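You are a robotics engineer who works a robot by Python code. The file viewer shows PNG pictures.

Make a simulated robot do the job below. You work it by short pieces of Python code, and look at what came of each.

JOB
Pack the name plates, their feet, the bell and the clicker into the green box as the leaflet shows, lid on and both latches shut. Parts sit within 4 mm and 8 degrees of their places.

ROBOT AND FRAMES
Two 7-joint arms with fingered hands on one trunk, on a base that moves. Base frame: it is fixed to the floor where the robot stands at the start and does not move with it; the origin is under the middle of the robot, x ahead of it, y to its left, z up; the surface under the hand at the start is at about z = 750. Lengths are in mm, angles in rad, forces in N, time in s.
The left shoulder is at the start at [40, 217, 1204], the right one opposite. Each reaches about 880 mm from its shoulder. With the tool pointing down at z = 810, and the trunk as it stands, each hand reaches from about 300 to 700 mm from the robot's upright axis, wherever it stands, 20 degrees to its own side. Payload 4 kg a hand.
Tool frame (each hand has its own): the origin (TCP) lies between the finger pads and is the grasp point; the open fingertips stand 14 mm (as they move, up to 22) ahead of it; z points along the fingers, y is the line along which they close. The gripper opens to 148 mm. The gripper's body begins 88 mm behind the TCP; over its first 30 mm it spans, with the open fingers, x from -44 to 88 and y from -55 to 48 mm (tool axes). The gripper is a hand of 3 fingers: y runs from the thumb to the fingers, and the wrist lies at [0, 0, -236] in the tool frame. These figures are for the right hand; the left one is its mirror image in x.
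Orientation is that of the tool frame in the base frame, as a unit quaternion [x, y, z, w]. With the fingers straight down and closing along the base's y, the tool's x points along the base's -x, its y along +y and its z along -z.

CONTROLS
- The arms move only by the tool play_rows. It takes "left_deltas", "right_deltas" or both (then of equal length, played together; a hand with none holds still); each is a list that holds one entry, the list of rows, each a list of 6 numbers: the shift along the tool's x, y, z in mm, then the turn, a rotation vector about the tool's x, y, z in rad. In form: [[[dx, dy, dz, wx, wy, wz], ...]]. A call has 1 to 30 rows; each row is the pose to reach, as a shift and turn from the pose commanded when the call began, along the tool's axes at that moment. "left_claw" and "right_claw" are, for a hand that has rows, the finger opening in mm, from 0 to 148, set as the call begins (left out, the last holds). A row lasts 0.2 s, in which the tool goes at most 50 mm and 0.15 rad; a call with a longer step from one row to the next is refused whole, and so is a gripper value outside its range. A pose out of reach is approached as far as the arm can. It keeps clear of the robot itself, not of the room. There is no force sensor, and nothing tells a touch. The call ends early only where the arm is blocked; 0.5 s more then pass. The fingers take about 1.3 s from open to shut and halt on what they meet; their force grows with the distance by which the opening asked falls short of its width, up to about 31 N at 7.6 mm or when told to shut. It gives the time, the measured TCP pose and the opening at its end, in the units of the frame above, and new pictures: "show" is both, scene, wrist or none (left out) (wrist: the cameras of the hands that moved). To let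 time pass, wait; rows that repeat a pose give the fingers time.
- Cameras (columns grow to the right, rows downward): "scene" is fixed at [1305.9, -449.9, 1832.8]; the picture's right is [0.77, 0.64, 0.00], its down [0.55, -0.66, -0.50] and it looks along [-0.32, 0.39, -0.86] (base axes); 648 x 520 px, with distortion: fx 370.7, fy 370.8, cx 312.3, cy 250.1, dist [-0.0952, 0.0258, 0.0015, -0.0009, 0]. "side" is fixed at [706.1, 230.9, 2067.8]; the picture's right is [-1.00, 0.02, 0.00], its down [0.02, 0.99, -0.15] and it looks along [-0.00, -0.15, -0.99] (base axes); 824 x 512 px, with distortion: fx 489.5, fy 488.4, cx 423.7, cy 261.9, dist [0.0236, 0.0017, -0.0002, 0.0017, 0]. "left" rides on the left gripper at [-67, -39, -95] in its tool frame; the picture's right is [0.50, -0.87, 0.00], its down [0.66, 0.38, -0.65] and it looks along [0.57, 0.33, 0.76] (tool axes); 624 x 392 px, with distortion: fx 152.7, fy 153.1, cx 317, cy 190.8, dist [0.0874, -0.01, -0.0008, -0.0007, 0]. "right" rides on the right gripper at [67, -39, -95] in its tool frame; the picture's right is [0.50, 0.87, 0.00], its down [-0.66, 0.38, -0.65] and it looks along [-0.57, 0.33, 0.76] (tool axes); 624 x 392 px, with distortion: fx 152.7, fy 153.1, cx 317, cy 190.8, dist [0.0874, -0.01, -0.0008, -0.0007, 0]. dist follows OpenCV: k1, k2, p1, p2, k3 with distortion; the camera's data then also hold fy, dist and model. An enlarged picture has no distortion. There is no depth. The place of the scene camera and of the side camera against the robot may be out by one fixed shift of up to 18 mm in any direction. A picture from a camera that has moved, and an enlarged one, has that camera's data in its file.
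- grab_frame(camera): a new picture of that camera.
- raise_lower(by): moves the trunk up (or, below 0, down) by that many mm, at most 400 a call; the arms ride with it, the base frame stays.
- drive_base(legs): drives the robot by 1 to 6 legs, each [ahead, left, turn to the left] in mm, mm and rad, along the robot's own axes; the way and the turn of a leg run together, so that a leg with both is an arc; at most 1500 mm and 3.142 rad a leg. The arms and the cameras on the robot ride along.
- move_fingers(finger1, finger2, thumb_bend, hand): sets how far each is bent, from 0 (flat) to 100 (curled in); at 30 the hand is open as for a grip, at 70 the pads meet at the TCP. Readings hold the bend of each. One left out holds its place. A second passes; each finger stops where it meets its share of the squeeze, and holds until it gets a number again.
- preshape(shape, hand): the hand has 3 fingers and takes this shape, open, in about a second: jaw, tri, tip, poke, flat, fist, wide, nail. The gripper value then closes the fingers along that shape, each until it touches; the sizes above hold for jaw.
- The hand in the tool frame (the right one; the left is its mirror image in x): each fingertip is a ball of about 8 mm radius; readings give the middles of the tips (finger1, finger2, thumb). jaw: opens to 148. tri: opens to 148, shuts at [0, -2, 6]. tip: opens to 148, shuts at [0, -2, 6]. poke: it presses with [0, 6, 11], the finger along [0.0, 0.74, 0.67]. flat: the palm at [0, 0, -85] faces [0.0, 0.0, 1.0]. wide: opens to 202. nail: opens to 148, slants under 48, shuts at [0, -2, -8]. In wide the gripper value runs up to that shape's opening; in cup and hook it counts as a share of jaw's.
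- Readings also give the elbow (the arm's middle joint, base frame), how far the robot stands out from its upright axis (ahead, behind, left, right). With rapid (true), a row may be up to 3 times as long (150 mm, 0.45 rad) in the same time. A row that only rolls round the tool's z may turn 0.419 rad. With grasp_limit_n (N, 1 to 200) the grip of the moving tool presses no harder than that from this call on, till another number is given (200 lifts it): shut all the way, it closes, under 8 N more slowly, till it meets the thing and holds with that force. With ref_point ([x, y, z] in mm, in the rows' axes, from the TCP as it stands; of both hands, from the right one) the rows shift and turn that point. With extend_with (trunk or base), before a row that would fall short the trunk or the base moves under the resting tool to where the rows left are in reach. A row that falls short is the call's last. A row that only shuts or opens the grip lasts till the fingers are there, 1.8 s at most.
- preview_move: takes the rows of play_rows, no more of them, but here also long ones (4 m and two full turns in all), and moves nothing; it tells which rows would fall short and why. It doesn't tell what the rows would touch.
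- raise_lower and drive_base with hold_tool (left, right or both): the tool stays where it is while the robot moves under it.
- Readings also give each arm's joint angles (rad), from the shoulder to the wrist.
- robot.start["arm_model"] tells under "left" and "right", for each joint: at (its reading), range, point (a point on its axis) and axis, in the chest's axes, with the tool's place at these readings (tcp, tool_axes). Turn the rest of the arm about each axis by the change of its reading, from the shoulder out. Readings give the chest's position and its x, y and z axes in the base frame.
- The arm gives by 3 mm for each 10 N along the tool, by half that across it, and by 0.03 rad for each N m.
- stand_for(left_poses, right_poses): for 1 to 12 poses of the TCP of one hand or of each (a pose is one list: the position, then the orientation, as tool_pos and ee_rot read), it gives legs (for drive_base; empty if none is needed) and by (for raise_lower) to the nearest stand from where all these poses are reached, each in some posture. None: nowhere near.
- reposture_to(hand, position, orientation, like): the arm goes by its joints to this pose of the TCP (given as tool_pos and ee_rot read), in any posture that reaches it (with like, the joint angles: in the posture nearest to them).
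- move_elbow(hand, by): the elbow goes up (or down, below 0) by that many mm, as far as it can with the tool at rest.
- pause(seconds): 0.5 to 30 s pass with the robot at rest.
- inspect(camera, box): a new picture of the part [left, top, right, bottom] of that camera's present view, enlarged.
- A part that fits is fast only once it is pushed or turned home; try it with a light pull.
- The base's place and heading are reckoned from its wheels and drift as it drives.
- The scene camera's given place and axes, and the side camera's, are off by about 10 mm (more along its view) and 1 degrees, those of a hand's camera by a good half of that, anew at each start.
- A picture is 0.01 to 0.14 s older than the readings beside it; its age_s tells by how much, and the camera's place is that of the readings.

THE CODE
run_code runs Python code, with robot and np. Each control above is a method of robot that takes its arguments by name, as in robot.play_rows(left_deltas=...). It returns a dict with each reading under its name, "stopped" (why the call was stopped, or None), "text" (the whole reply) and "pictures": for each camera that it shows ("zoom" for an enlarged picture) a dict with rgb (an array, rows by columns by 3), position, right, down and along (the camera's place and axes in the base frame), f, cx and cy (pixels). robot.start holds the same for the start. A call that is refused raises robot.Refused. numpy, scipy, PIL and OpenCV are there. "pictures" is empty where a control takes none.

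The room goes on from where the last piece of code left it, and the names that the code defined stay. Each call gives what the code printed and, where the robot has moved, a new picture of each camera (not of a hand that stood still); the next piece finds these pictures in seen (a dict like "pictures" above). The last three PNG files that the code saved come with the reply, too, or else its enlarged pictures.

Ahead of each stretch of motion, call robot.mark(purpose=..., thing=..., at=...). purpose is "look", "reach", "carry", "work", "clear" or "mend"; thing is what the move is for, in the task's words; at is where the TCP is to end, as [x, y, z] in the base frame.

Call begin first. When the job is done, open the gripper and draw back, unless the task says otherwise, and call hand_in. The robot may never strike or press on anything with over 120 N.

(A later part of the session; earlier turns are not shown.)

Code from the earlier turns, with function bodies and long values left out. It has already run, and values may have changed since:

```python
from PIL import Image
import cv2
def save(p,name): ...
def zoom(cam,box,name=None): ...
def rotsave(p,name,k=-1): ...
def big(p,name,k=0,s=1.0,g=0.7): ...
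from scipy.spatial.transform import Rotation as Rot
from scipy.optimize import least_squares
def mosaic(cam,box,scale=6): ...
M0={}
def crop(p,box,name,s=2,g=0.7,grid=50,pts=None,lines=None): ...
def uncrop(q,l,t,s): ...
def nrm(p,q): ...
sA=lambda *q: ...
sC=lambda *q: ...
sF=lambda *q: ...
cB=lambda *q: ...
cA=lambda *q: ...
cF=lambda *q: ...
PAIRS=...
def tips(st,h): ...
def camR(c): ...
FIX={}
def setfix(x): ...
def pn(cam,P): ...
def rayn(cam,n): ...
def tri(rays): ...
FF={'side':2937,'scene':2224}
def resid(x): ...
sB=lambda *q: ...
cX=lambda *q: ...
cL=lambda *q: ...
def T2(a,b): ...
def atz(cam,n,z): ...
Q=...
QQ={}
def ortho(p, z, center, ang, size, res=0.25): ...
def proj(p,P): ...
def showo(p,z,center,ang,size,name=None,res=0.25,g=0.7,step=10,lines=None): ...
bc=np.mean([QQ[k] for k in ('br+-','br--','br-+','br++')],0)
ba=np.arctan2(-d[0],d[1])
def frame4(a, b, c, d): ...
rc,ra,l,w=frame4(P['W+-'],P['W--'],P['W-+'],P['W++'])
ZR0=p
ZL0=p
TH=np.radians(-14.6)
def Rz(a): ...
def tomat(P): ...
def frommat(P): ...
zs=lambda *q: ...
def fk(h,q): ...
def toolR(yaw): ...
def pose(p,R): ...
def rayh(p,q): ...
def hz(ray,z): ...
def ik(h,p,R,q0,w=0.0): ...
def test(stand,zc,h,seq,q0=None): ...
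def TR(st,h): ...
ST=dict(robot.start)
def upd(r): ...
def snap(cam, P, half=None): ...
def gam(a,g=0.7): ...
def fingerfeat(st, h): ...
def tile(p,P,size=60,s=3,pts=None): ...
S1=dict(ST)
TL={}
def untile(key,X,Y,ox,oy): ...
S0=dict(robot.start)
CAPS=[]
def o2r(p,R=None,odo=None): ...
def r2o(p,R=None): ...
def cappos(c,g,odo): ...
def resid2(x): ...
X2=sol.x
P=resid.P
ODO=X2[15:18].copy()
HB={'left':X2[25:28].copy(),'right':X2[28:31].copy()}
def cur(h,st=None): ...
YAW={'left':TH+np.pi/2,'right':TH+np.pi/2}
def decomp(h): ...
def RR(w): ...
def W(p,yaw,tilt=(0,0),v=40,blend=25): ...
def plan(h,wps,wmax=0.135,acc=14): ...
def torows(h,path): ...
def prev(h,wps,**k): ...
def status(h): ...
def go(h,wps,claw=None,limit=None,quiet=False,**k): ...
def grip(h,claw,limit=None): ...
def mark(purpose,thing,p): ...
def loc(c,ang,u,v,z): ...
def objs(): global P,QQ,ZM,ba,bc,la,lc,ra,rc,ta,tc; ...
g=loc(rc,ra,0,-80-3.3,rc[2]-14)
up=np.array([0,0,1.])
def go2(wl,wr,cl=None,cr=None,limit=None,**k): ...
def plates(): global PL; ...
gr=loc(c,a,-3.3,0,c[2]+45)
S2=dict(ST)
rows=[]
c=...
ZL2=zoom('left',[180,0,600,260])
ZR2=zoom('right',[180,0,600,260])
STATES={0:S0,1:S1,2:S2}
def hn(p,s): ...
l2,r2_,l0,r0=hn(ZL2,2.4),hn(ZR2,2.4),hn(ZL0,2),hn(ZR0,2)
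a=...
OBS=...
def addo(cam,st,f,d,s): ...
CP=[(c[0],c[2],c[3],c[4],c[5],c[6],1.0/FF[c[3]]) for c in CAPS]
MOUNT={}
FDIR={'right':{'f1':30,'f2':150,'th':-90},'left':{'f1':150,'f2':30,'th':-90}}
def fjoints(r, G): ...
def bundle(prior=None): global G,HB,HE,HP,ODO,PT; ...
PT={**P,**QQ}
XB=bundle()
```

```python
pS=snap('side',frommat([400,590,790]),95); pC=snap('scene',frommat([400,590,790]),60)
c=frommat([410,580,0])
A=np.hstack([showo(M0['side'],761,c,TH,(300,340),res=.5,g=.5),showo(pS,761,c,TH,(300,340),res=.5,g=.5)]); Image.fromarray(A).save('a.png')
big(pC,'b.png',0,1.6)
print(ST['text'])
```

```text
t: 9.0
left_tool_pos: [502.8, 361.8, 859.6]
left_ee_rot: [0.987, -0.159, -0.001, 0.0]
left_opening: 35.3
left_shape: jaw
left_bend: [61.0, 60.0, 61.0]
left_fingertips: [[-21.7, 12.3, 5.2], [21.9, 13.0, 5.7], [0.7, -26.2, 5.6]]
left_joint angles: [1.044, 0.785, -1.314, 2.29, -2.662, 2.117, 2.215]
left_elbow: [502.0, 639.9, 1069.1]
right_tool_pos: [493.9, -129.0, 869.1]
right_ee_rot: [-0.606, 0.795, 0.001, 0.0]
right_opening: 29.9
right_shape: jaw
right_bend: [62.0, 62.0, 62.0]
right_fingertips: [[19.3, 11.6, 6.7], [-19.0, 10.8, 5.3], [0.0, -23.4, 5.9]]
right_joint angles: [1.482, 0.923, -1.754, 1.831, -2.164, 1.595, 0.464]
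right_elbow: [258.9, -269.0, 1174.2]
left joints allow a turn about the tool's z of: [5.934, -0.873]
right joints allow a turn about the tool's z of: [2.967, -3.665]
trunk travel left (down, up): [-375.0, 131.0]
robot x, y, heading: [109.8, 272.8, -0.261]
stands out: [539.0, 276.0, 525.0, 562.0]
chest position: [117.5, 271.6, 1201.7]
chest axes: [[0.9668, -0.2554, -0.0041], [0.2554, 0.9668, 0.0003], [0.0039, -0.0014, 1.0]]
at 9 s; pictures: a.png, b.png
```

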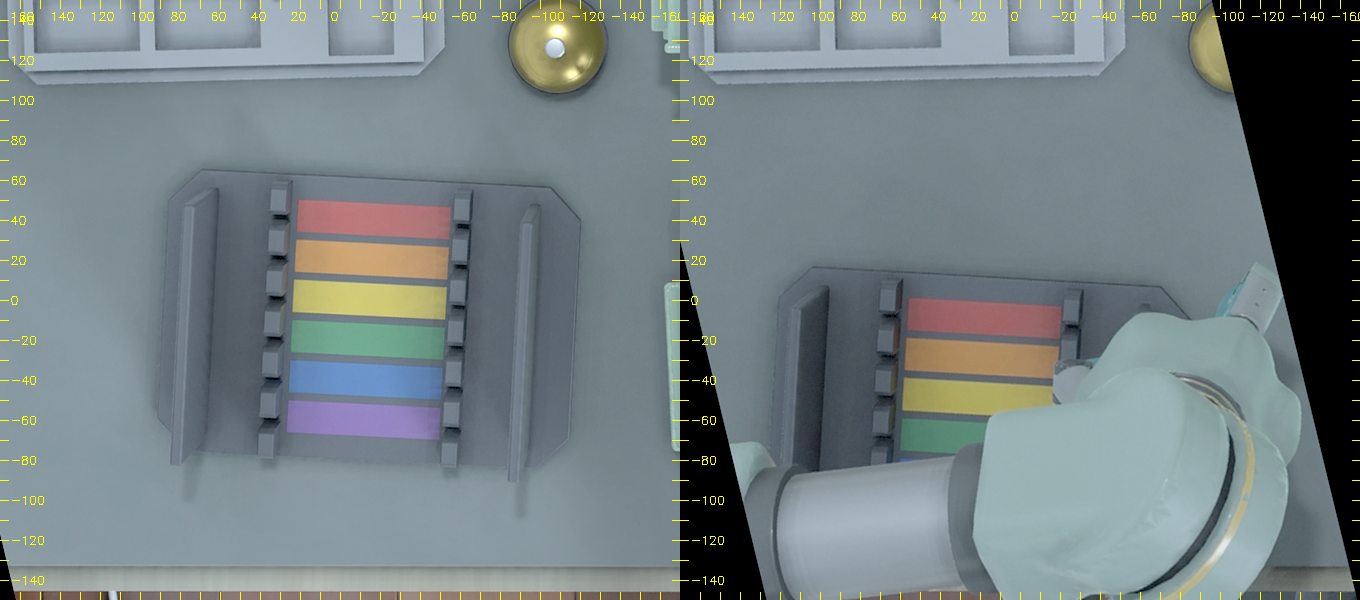

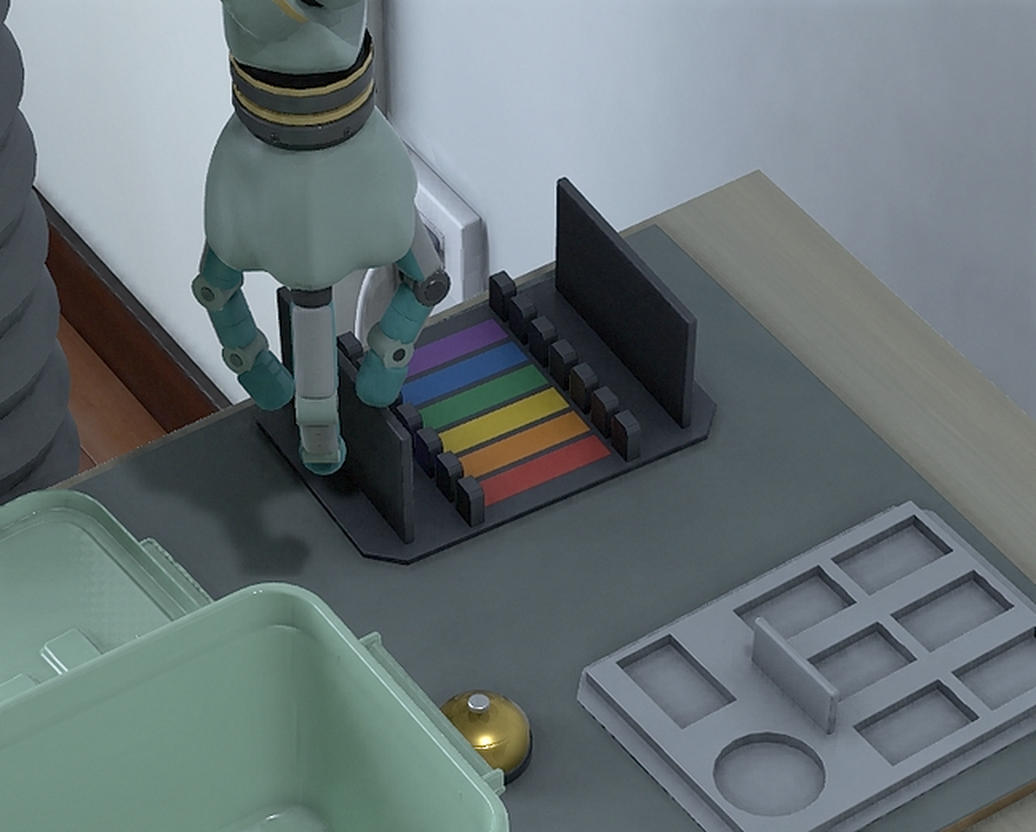

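```python
OBS=[o for o in OBS if not((o[0]=='left' and o[1]==2 and o[2].startswith('red')) or (o[0]=='left' and o[2]=='ye_t+'))]
c2=hn(pC,1.6)
addo('left',2,l2,{'n_red++':(1020,235),'n_red-+':(1018,168),'n_or++':(1018,149),'n_or-+':(1017,70),'n_ye++':(1017,49)},.004)
addo('scene',2,c2,{'n_red++':(610,454),'n_red-+':(591,435)},1/2224)
for k,(X,Y) in {'n_red++':(908,298),'n_red-+':(906,330),'n_or++':(906,338),'n_or-+':(904,370),'n_ye++':(904,378)}.items():
    OBS.append(('side',2,k,pn('side',loc(c,TH,150-(Y+.5)*.5,170-(X-680+.5)*.5,761)),1.3/2937))
CP=[c_ for c_ in CP if not(c_[0]==2 and c_[3]=='th')]
XB=bundle(XB); resid.P=dict(PT); objs(); plates()
for k in PT:
    if k.startswith('n_') or k.startswith('red'): print(k,tomat(PT[k]))
def hcam(p,h):
    p=dict(p); p0,R0=cur(h); p['C']=p0+R0@HE[h][0]; p['R']=R0@HE[h][1]; p['cam']=h; return p
def CR(p): return (p['C'],p['R']) if 'C' in p else FIX[p['cam']]
def proj(p,P):
    C,R=CR(p); v=(np.asarray(P)-C)@R; return v[...,:2]/np.maximum(v[...,2:],1e-3)*p['f']+np.array([p['cx'],p['cy']])
def ray(p,q):
    C,R=CR(p); d=R@np.r_[nrm(p,q),1]; return C,d/np.linalg.norm(d)
pN=zoom('side',[350,100,640,512]); pN['cam']='side'
cm=frommat([490,270,0])
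a0=ortho(M0['side'],770,cm,TH,(500,1000),1).astype(float); a1=ortho(pN,770,cm,TH,(500,1000),1).astype(float)
Image.fromarray(np.vstack([gam(a1),np.clip(128+2*(cv2.GaussianBlur(a1,(0,0),1)-cv2.GaussianBlur(a0,(0,0),1.6)),0,255).astype(np.uint8)])).save('a.png')
```

```text
rms 0.72 big [((0, 'right', 'side', 'f2', 3), np.float64(2.5))]
odo [0.5 0.4] 0.46 G [21.6 34.2  8.3  9. ] [ -9.2  46.9 -20.3  20.4] HB {'left': array([-0.1, -0. ,  0. ]), 'right': array([-0.,  0., -0.])} HE [ -71.2  -46.  -101.5] [ 0.2 -0.1 -0.1] [ 68.4 -38.3 -92.3] [-0.7  0.2 -0.2]
(0, 'left') [ 0.4 -0.3 -0. ] [-0.03, -0.02, 0.05]
(0, 'right') [-0.4  0.3 -0.2] [0.11, 0.08, 0.06]
(1, 'left') [-0.4  0.   0.2] [-0.04, 0.01, -0.05]
(1, 'right') [ 0.5  0.1 -0.3] [-0.09, 0.05, -0.11]
(2, 'left') [ 0.   0.2 -0.2] [0.14, -0.11, 0.01]
(2, 'right') [-0.  -0.3  0.5] [0.16, -0.03, -0.11]
ZM 757.0 rack [400.7 565.1 826.5] -2.89 tray [597.7 637.6 767.6] 1.53 box [591.5 276.7 868.3] -0.15 lid [383.8 277.2 763. ] 2.91
orange [650.9   4.9 824.7] -0.2 149.5
purple [584.7   5.1 824.7] 0.05 149.5
green [518.3   5.1 824.7] 0.18 149.5
red [452.1  -2.8 824.7] 0.2 149.9
blue [385.1  -2.5 824.7] -0.53 149.5
yellow [319.3  -2.4 824.7] -0.32 149.4
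n_or++ [391.8 636.  762.8]
n_or-+ [375.8 637.1 762.9]
n_red++ [411.7 634.8 762.8]
n_red-+ [395.7 635.5 762.9]
n_ye++ [371.9 637.1 763.4]
red++ [460.8 599.9 763.2]
red-+ [444.6 601.  761.4]
at 9 s; pictures: a.png
```

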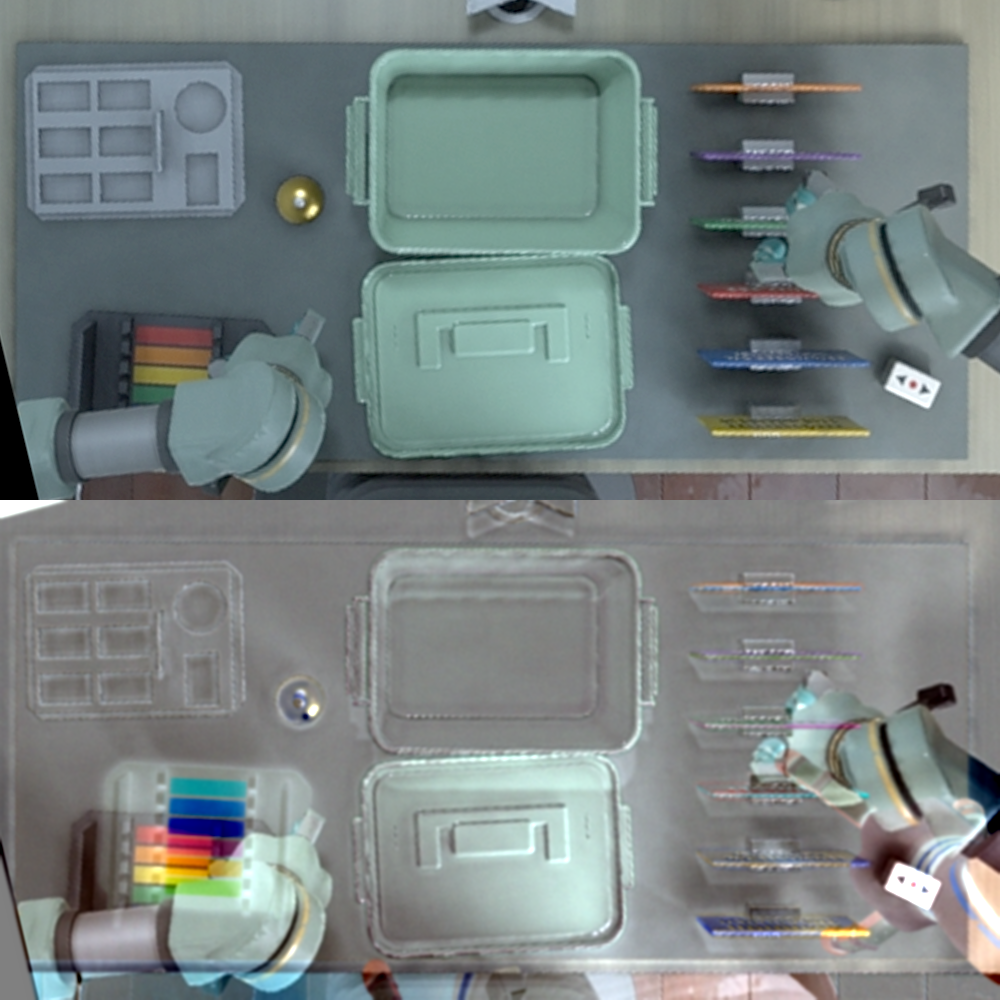

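```python
rc_new=rc+frommat([-49.0,34.7,0]); ra_new=ra
g=loc(rc_new,ra_new,0,-80,rc[2]-3)
wps=[W(g+up*32,ra_new+1.5*np.pi,v=25,blend=12),W(g,ra_new+1.5*np.pi,v=14)]
mark('reach','rack',g)
go('left',wps,claw=56)
def hz_(h,box): return hcam(zoom(h,box),h)
def draw(p,lines,name=None,s=2,g=0.7,col=(255,40,40),pts=None):
    a=gam(cv2.resize(p['rgb'],None,fx=s,fy=s,interpolation=cv2.INTER_CUBIC),g)
    for L in lines:
        L=np.array(L); C,R=CR(p)
        for A,B in zip(L[:-1],L[1:]):
            za,zb=(A-C)@R[:,2],(B-C)@R[:,2]
            if za<15 and zb<15: continue
            if za<15: A=A+(B-A)*(15-za)/(zb-za)
            if zb<15: B=B+(A-B)*(15-zb)/(za-zb)
            q=((proj(p,np.array([A,B]))+.5)*s-.5)*16
            cv2.line(a,tuple(q[0].round().astype(int).tolist()),tuple(q[1].round().astype(int).tolist()),col,1,cv2.LINE_AA,4)
    if pts is not None:
        for q in ((proj(p,np.array(pts))+.5)*s-.5)*16: cv2.circle(a,tuple(q.round().astype(int).tolist()),48,(255,0,255),1,cv2.LINE_AA,4)
    if name: Image.fromarray(a).save(name)
    return a
def rect(u0,u1,v0,v1,z): return np.array([[u0,v0,z],[u1,v0,z],[u1,v1,z],[u0,v1,z],[u0,v0,z]],float)
RACK=[rect(u-8,u+8,-38,38,5.6) for u in (-50,-30,-10,10,30,50)]+[rect(-61,61,s*77.5,s*82.5,69.5) for s in(1,-1)]+[np.array([[70.5,87,4.5],[54.5,102.5,4.5],[-54.5,102.5,4.5],[-70.5,87,4.5],[-70.5,-87,4.5],[-54.5,-102.5,4.5],[54.5,-102.5,4.5],[70.5,-87,4.5],[70.5,87,4.5]])]
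def place(model,p,R): return [L@R.T+p for L in model]
p=hz_('left',[150,0,560,257]); draw(p,place(RACK,np.r_[rc_new[:2],ZM],Rz(ra_new)),'a.png',2,.6,pts=[cur('left')[0]+cur('left')[1]@np.array(t) for t in ST['left_fingertips']])
```

```text
left mat [349.3 520.8 821.1] yaw 266.76 tilt [-0.01, 0.11] open 54.9 q [0.88, 0.94, -1.33, 2.39, -2.74, 2.0, 2.24] t 10.7
  rows 6 err [ 1.6  0.9 -2.4] [-0.35, 0.02, 0.11]
at 11 s; pictures: scene, left, side, a.png
```

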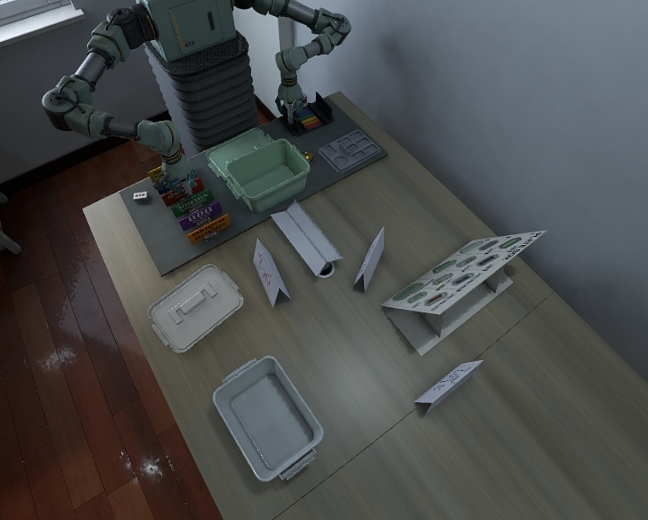

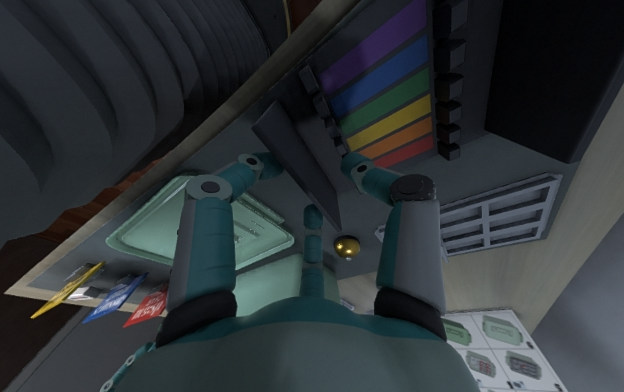

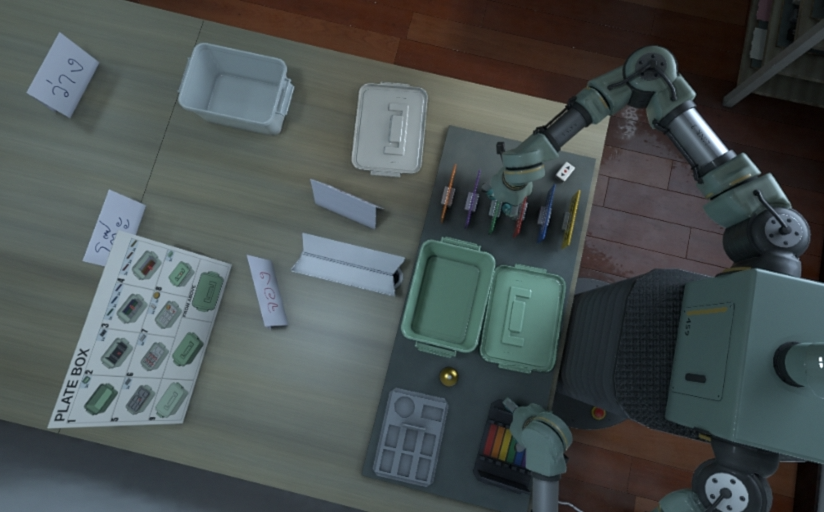

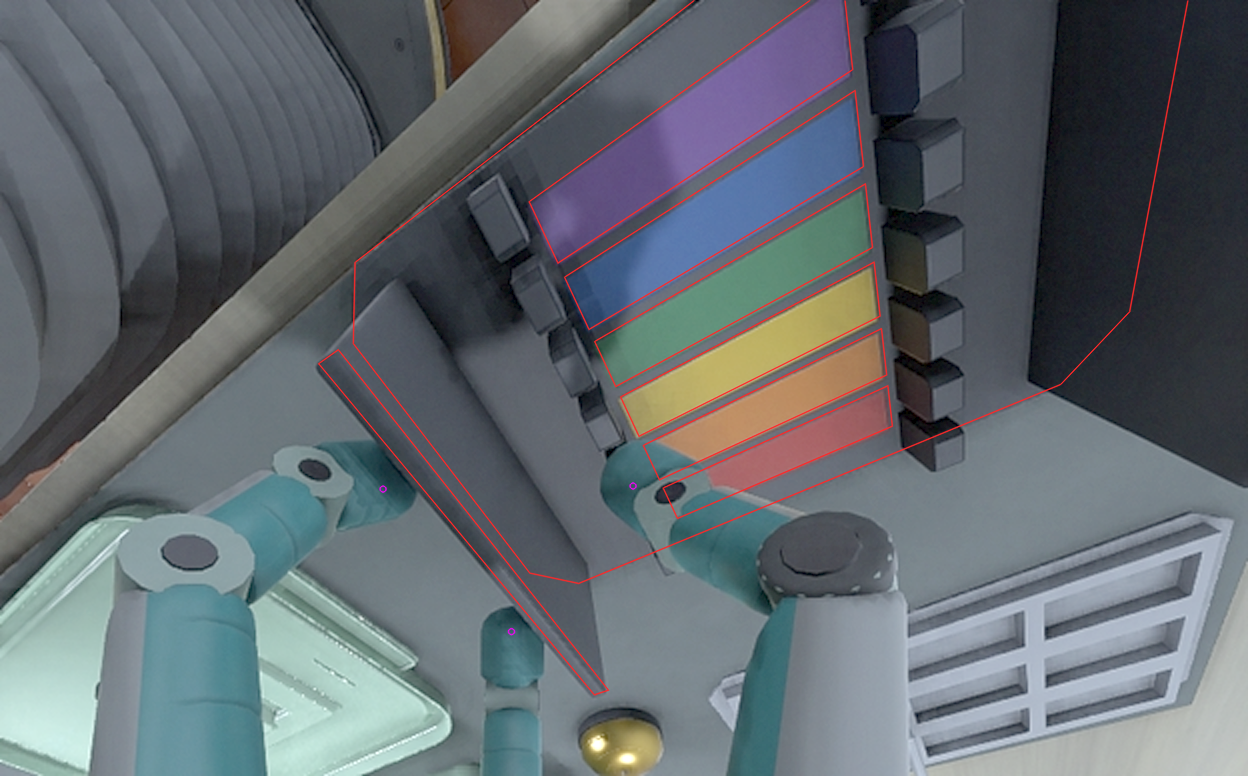

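```python
CMD={h:cur(h) for h in('left','right')}
def start(h): return CMD[h]
def decompP(p,R,h):
    z=R[:,2]; ax=np.cross([0,0,-1.],z); s=np.linalg.norm(ax); tilt=ax/max(s,1e-9)*np.arctan2(s,-z[2])
    R0=Rot.from_rotvec(-tilt).as_matrix()@R; y=np.arctan2(R0[1,1],R0[0,1]); y+=2*np.pi*np.round((YAW[h]-y)/(2*np.pi))
    return np.r_[p,y,tilt[:2]]
def decomp(h): return decompP(*cur(h),h)
def sync(h,k=1.0):
    p,R=CMD[h]; pm,Rm=cur(h)
    CMD[h]=(p+k*(pm-p),Rot.from_rotvec(k*Rot.from_matrix(Rm@R.T).as_rotvec()).as_matrix()@R)
def torows(h,path):
    p0,R0=CMD[h]; rows=[]; prev=np.zeros(3)
    for w in path:
        rv=Rot.from_matrix(R0.T@RR(w)).as_rotvec(); a=np.linalg.norm(rv)
        if a>1e-6:
            alt=rv*(1-2*np.pi/a)
            if np.linalg.norm(alt-prev)<np.linalg.norm(rv-prev): rv=alt
        prev=rv; rows.append([float(x) for x in np.r_[(w[:3]-p0)@R0,rv]])
    return rows
_plan=plan
def plan(h,wps,**k):
    global decomp
    d=decomp; decomp=lambda h:decompP(*CMD[h],h)
    try: return _plan(h,wps,**k)
    finally: decomp=d
def run(paths,claws={},limit=None,quiet=False):
    n=max(len(v) for v in paths.values()); PA={h:np.vstack([v]+[v[-1:]]*(n-len(v))) for h,v in paths.items()}
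    for i,idx in enumerate(np.array_split(np.arange(n),int(np.ceil(n/30)))):
        a={h+'_deltas':[torows(h,PA[h][idx])] for h in PA}
        if i==0:
            for h,c_ in claws.items():
                if c_ is not None: a[h+'_claw']=float(c_)
            if limit is not None: a['grasp_limit_n']=limit
        r=upd(robot.play_rows(**a)); E={}
        for h in PA:
            w=PA[h][idx[-1]]; YAW[h]=w[3]; E[h]=decomp(h)-w; CMD[h]=(w[:3].copy(),RR(w))
        if r.get('stopped') or max(np.linalg.norm(e[:3]) for e in E.values())>12:
            for h in PA: sync(h); status(h)
            print('SHORT',E,r['text'][:300]); raise RuntimeError('move fell short')
    for h in PA:
        if not quiet: status(h); print('  rows',n,'err',tomat(E[h][:3]),np.degrees(E[h][3:]).round(2).tolist())
        sync(h,0.25)
    return r
def go(h,wps,claw=None,limit=None,quiet=False,meas=0,**k):
    if meas: sync(h,meas)
    return run({h:plan(h,wps,**k)},{h:claw},limit,quiet)
def go2(wl,wr,cl=None,cr=None,limit=None,**k): return run({'left':plan('left',wl,**k),'right':plan('right',wr,**k)},{'left':cl,'right':cr},limit)
grip('left',0); status('left')
pl=loc(bc,ba,0,80,828)
mark('carry','rack',pl)
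w=decompP(*CMD['left'],'left')
go('left',[W(w[:3]+up*40+frommat([6,0,0]),w[3],v=12)])
print(ST['left_opening'],ST['left_bend'],ST['left_fingertips'])
pH=hz_('left',[150,0,560,257]); draw(pH,place(RACK,np.r_[rc_new[:2],ZM]+cur('left')[0]-w[:3],Rz(ra_new)),'a.png',2,.6,pts=[cur('left')[0]+cur('left')[1]@np.array(t) for t in ST['left_fingertips']])
pC=snap('scene',rc_new,60); draw(pC,place(RACK,np.r_[rc_new[:2],ZM]+cur('left')[0]-w[:3],Rz(ra_new)),'b.png',1.5,.6)
```

```text
open 9.2 bend [70.0, 72.0, 68.0] tips [[-8.1, 5.6, 2.0], [2.3, 6.4, 3.1], [0.2, -10.3, 4.6]]
left mat [349.2 520.9 820.6] yaw 266.76 tilt [-0.01, 0.11] open 9.2 q [0.88, 0.94, -1.33, 2.39, -2.74, 2.0, 2.24] t 13.1
left mat [354.9 520.5 861.9] yaw 266.87 tilt [0.13, -0.1] open 9.0 q [0.98, 0.94, -1.28, 2.44, -2.66, 2.09, 2.22] t 14.5
  rows 4 err [-0.4 -0.4  0.8] [0.11, 0.1, -0.13]
9.0 [71.0, 73.0, 68.0] [[-9.8, 2.8, 0.6], [-2.4, 7.8, 2.8], [0.2, -10.3, 4.6]]
at 15 s; pictures: scene, left, side, a.png, b.png
```

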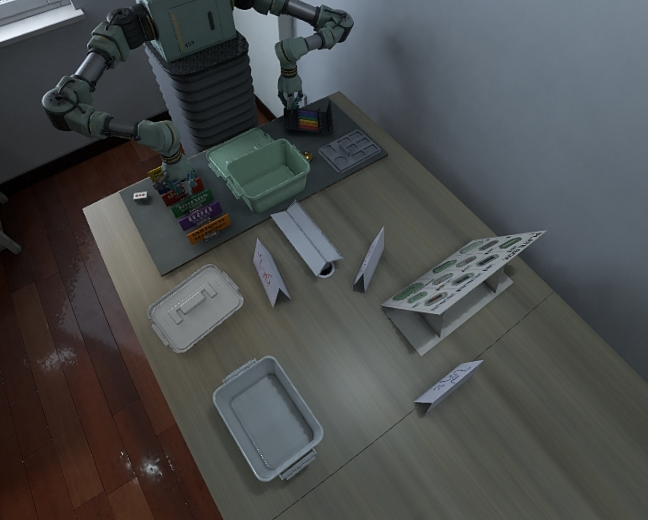

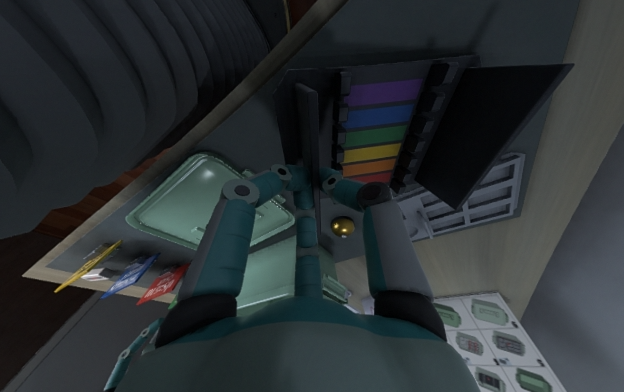

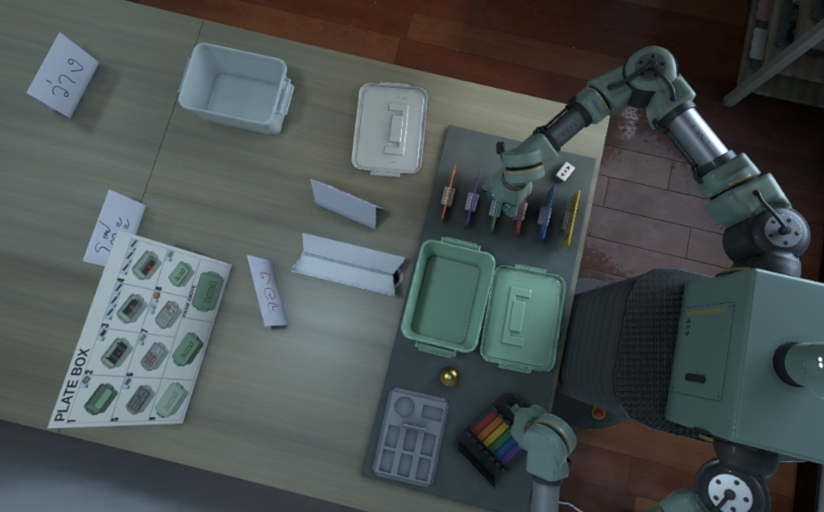

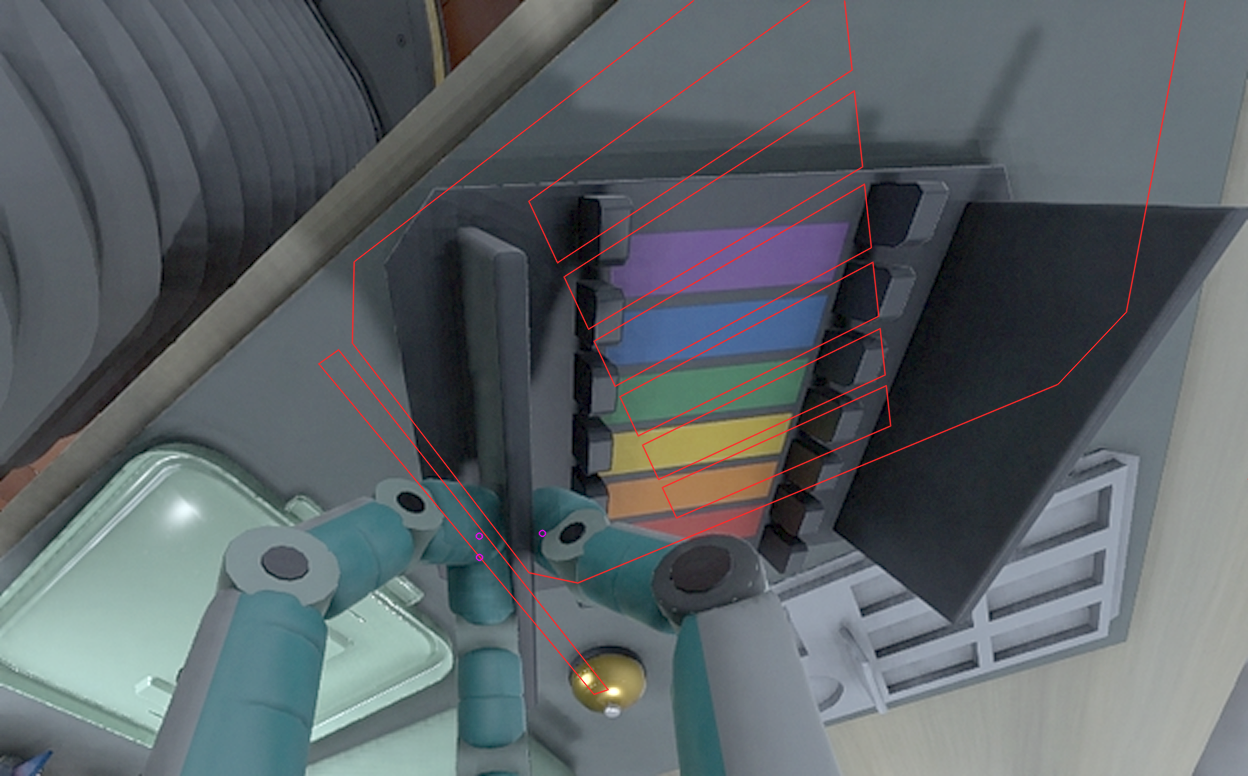

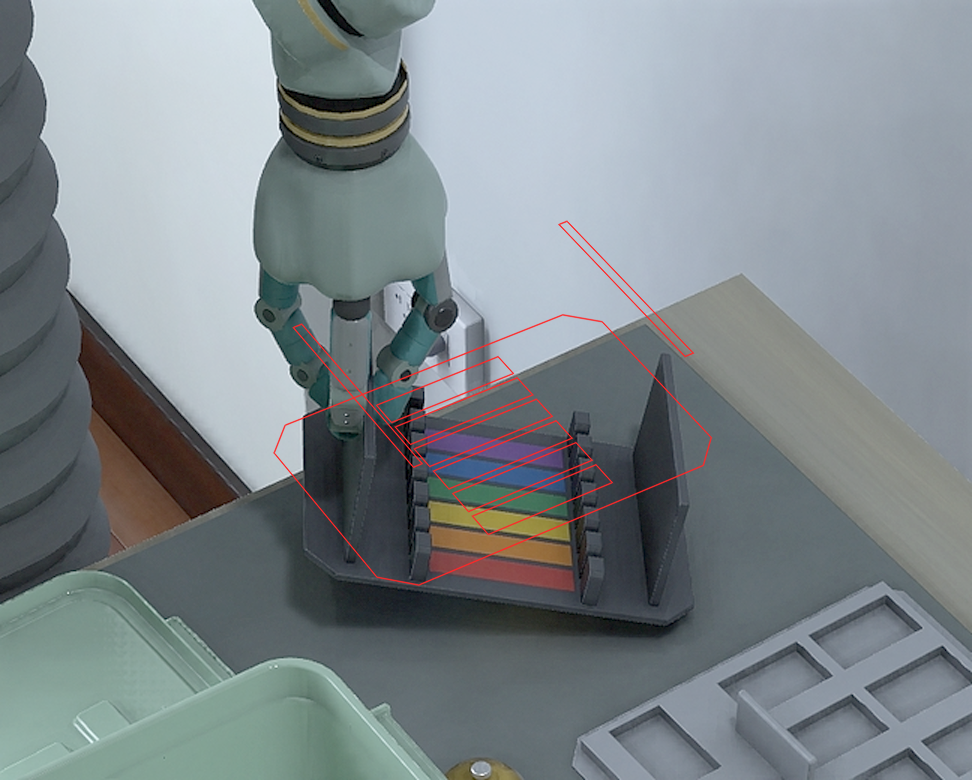

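```python
def fitpose(obs,p0,R0,prior=None):
    # obs: (picture, scale, model point, pixel)
    def f(x):
        R=Rot.from_rotvec(x[3:]).as_matrix()@R0; r=[]
        for p,s,m,q in obs: r.append(proj(p,p0+x[:3]+R@np.array(m,float))-uncrop(q,0,0,s))
        if prior is not None: r.append(x/prior)
        return np.concatenate(r)
    s=least_squares(f,np.zeros(6),x_scale=[1,1,1,.01,.01,.01],loss='soft_l1'); print('res',np.abs(f(s.x)[:2*len(obs)]).reshape(-1,2).max(1))
    return p0+s.x[:3],Rot.from_rotvec(s.x[3:]).as_matrix()@R0
def show(nm,p,R): print(nm,'mat',tomat(p),'yaw,pitch(about y),roll(about x)',np.degrees(Rot.from_matrix(Rz(-TH)@R).as_euler('ZYX')).round(2).tolist())
ob=[(pH,2,(u,38,5.6),q) for u,q in [(-58,(848,222)),(-42,(830,282)),(-38,(826,295)),(-22,(811,347)),(-18,(808,359)),(-2,(795,404)),(2,(792,415)),(18,(781,455)),(22,(779,464)),(38,(769,500))]]
ob+=[(pH,2,(-61,-80,69.5),(512,251))]
ob+=[(pC,1.5,m,q) for m,q in [((58,38,5.6),(574,591)),((58,-38,5.6),(429,575)),((61,-80,69.5),(370,459)),((61,80,69.5),(685,507)),((-61,80,69.5),(665,354))]]
pr,Rr=fitpose(ob,frommat([400,590,790]),Rz(ra-0.55)); show('rack',pr,Rr)
p0,R0=cur('left'); print('tips in rack frame',[(p0+R0@np.array(t)-pr)@Rr for t in ST['left_fingertips']])
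print('lowest',min((RACK[-1]-[0,0,4.5])@Rr[2]+pr[2])-ZM)
```

```text
res [1.  0.5 0.7 0.4 0.1 0.2 0.5 1.  0.9 1.5 0.3 0.8 1.8 0.4 1.9 2. ]
rack mat [387.7 580.8 783.5] yaw,pitch(about y),roll(about x) [-31.31, -3.71, -11.63]
tips in rack frame [array([  1.1, -89.8,  61. ]), array([  9.8, -90.2,  58.1]), array([  3.4, -73.1,  60.3])]
lowest 2.408874219373274
at 15 s; pictures: none, as the robot has not moved
```

```python
w=decompP(*CMD['left'],'left')
mark('mend','rack',np.r_[w[:2],821])
go('left',[W(np.r_[w[:2],821],w[3],v=12)])
an=TH+np.radians(-31.3)
w=decompP(*CMD['left'],'left')
gq=loc(w,an,-2,-2,823)
go('left',[W(gq,an+1.5*np.pi,v=30)],claw=56)
pH=hz_('left',[150,0,560,257]); rguess=loc(gq,an,0,84,ZM)
draw(pH,place(RACK,rguess,Rz(an)),'a.png',2,.6,pts=[cur('left')[0]+cur('left')[1]@np.array(t) for t in ST['left_fingertips']])
```

```text
left mat [355.8 519.5 821. ] yaw 267.01 tilt [0.04, -0.34] open 9.3 q [0.88, 0.93, -1.32, 2.38, -2.75, 2.01, 2.23] t 16.1
  rows 4 err [ 0.6 -1.3  0. ] [0.22, -0.05, -0.34]
left mat [353.6 518.2 825. ] yaw 239.16 tilt [0.31, -0.27] open 57.1 q [0.98, 0.94, -1.43, 2.39, -2.7, 1.94, 1.82] t 18.0
  rows 7 err [ 1.  -1.6  2. ] [0.46, 0.23, -0.34]
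at 18 s; pictures: scene, left, side, a.png
```

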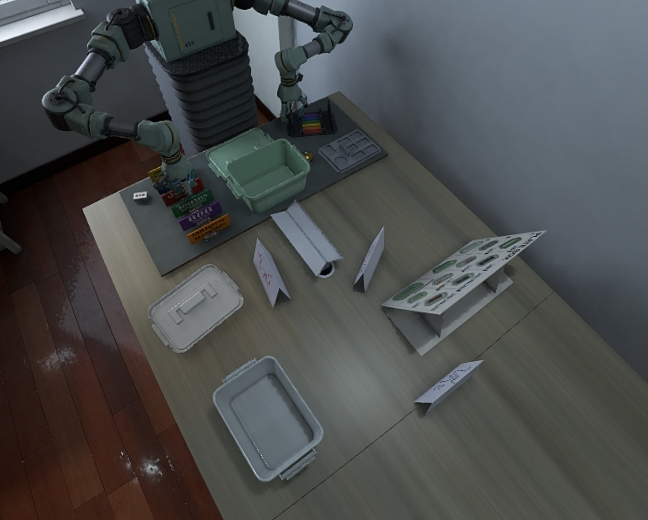

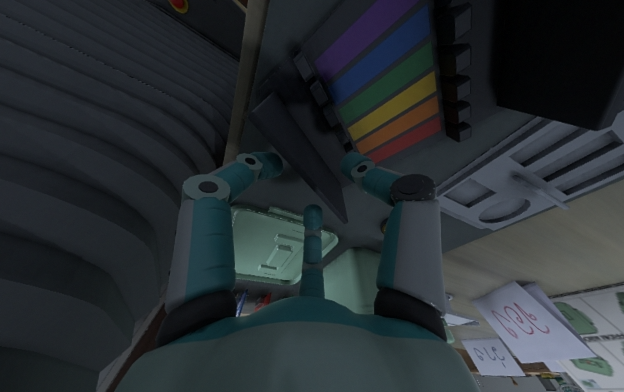

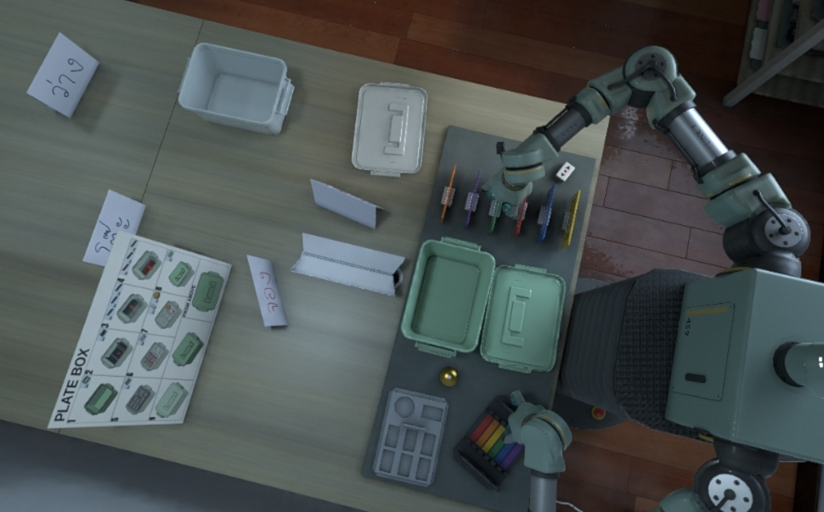

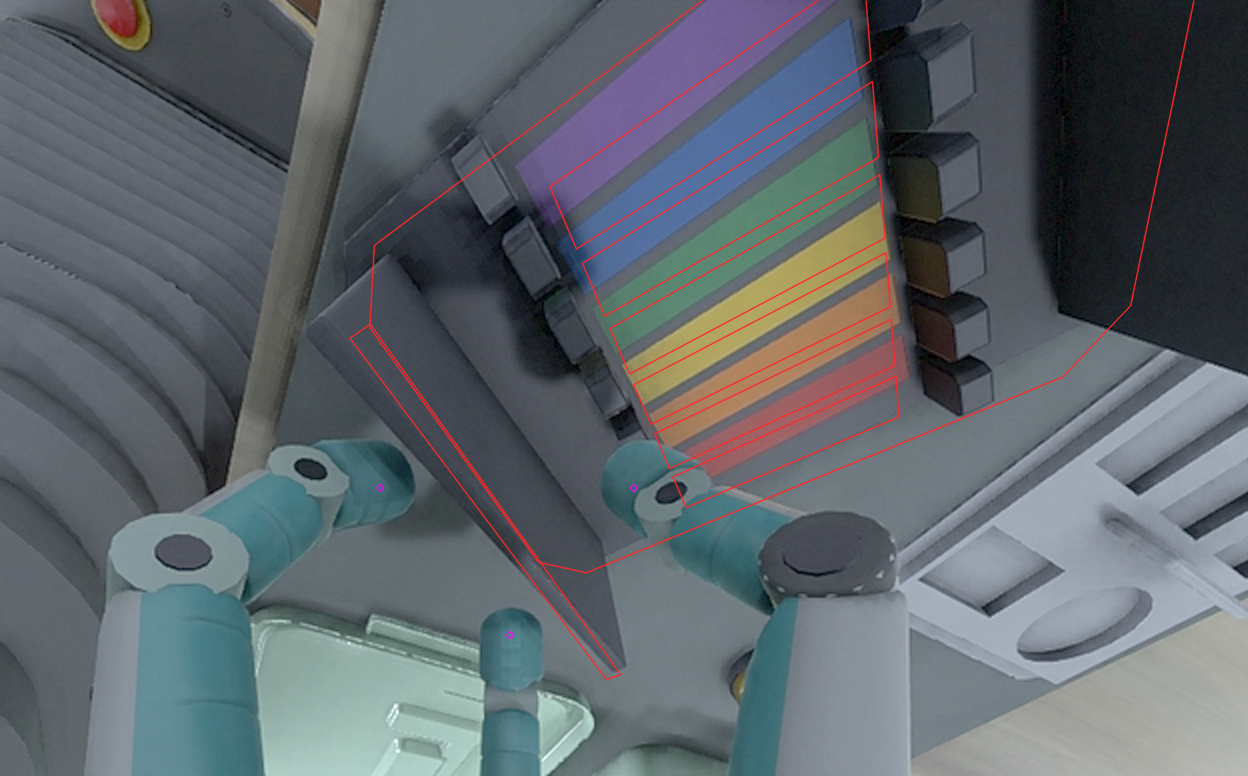

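```python
ob=[(pH,2,(u,38,5.6),q) for u,q in [(-38,(850,19)),(-22,(862,104)),(-18,(866,122)),(2,(880,203)),(18,(888,261)),(22,(890,275)),(42,(901,336)),(58,(907,378))]]
ob+=[(pH,2,(-58,-38,5.6),(517,162)),(pH,2,(-61,-80,69.5),(315,322)),(pH,2,(61,-80,69.5),(620,668))]
pr,Rr=fitpose(ob,rguess,Rz(an),prior=np.array([50,50,.7,.005,.005,1])); show('rack',pr,Rr)
an=np.arctan2(Rr[1,0],Rr[0,0]); g=loc(pr,an,0,-80+1.5,820)
go('left',[W(g,an+1.5*np.pi,v=15)],meas=.5)
def fing(h,f,t,f2=None):
    a={'hand':h}
    if f is not None: a['finger1']=float(f); a['finger2']=float(f if f2 is None else f2)
    if t is not None: a['thumb_bend']=float(t)
    r=upd(robot.move_fingers(**a)); print('open',ST[h+'_opening'],'bend',ST[h+'_bend'],'tips',ST[h+'_fingertips']); return r
fing('left',62.5,77)
```

```text
res [0.2 1.4 1.1 0.5 0.2 0.2 0.4 0.5 1.2 1.1 1.6]
rack mat [386.3 596.2 758.1] yaw,pitch(about y),roll(about x) [-27.27, 0.0, -0.09]
left mat [349.4 524.6 820.6] yaw 242.5 tilt [-0.2, 0.25] open 57.1 q [0.95, 0.96, -1.43, 2.38, -2.69, 1.9, 1.87] t 18.8
  rows 2 err [-0.9 -1.8  0.6] [-0.23, -0.13, 0.3]
open 11.0 bend [60.0, 60.0, 70.0] tips [[-19.8, 15.9, 6.9], [19.6, 15.5, 7.1], [-0.6, 0.3, 3.4]]
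at 20 s; pictures: scene, left, side
```

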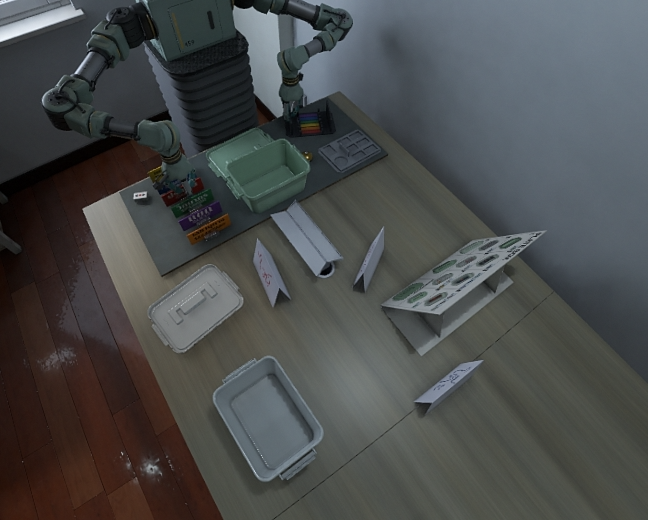

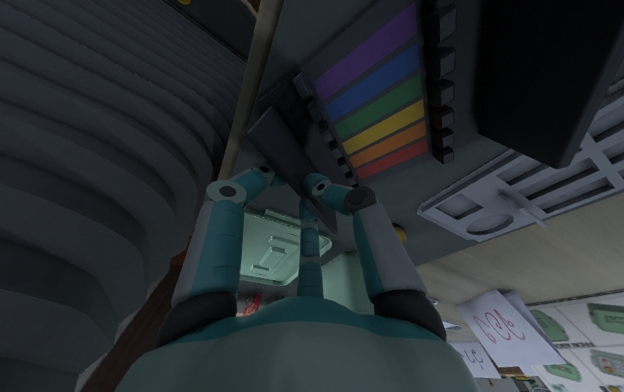

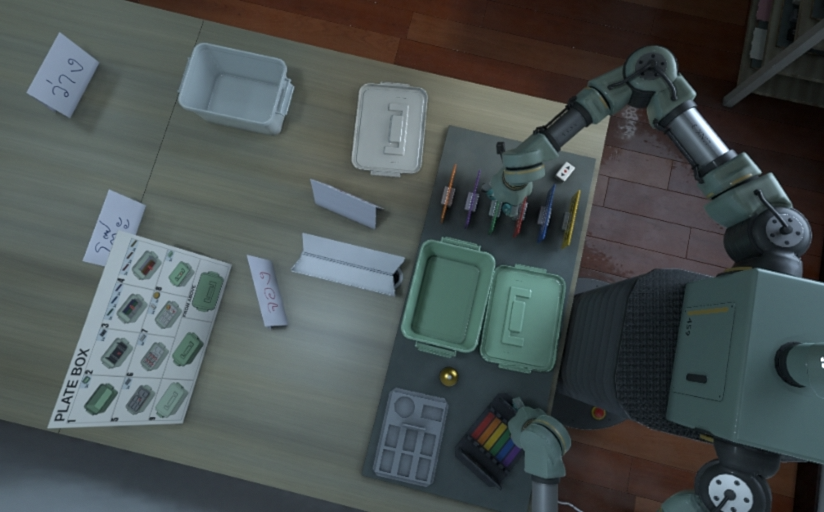

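```python
def rackfit(p,pr,Rr,its=3,verbose=True):
    # refine the rack pose from the colour stripes' edges in a hand picture
    im=cv2.GaussianBlur(p['rgb'].astype(np.float32),(0,0),0.7); ch=im.max(2)-im.min(2)
    from scipy.ndimage import map_coordinates as mc
    for it,rng in zip(range(its),(14,6,3,3)):
        E=[]
        for u in (-50,-30,-10,10,30,50):
            segs=[((u+s*8,v),(s,0)) for s in(1,-1) for v in np.linspace(-30,32,9)]+[((u+du,s*38),(0,s)) for s in(1,-1) for du in(-5,0,5)]
            for (a,b),(na,nb) in segs:
                m=np.array([a,b,5.6]); q=proj(p,pr+Rr@m); t=proj(p,pr+Rr@(m+[nb,na,0]))-q; n=np.array([t[1],-t[0]])/np.linalg.norm(t)
                if n@(proj(p,pr+Rr@(m+[na,nb,0]))-q)<0: n=-n
                if not(rng+3<q[0]<im.shape[1]-rng-3 and rng+3<q[1]<im.shape[0]-rng-3): continue
                s_=np.arange(-rng,rng+.01,.25); Pq=q+s_[:,None]*n; v=mc(ch,[Pq[:,1],Pq[:,0]],order=1); d=-(v[4:]-v[:-4]); k=d.argmax()
                if d[k]>5: E.append((m,q+s_[k+2]*n,n))
        Mm,Qq,Nn=[np.array(x) for x in zip(*E)]
        f=lambda x:((proj(p,pr+x[:3]+Mm@(Rot.from_rotvec(x[3:]).as_matrix()@Rr).T)-Qq)*Nn).sum(1)
        s=least_squares(f,np.zeros(6),x_scale=[1,1,1,.01,.01,.01],loss='cauchy',f_scale=.7); pr=pr+s.x[:3]; Rr=Rot.from_rotvec(s.x[3:]).as_matrix()@Rr
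    if verbose: print('edges',len(E),'med',np.median(np.abs(f(s.x))).round(2))
    return pr,Rr
w=decompP(*CMD['left'],'left'); pA=cur('left')[0]
mark('carry','rack',loc(bc,ba,0,80,828))
go('left',[W(w[:3]+up*60+frommat([15,0,0]),w[3],v=15)])
print(ST['left_opening'],ST['left_bend'],ST['left_fingertips'])
pH=hz_('left',[150,0,560,257]); pg=pr+cur('left')[0]-pA-Rr@[0,5,0]
draw(pH,place(RACK,pg,Rr),'a.png',2,.6)
pC=snap('scene',pg,60); draw(pC,place(RACK,pg,Rr),'b.png',1.5,.6);
```

```text
left mat [364.7 526.1 881.5] yaw 242.5 tilt [0.02, 0.23] open 11.1 q [1.1, 0.96, -1.35, 2.42, -2.56, 2.02, 1.82] t 21.7
  rows 5 err [-0.4  0.2  1.4] [-0.17, 0.08, 0.21]
11.1 [60.0, 60.0, 70.0] [[-20.6, 15.0, 7.2], [19.7, 15.0, 7.4], [-0.2, -1.3, 4.5]]
at 22 s; pictures: scene, left, side, a.png, b.png
```

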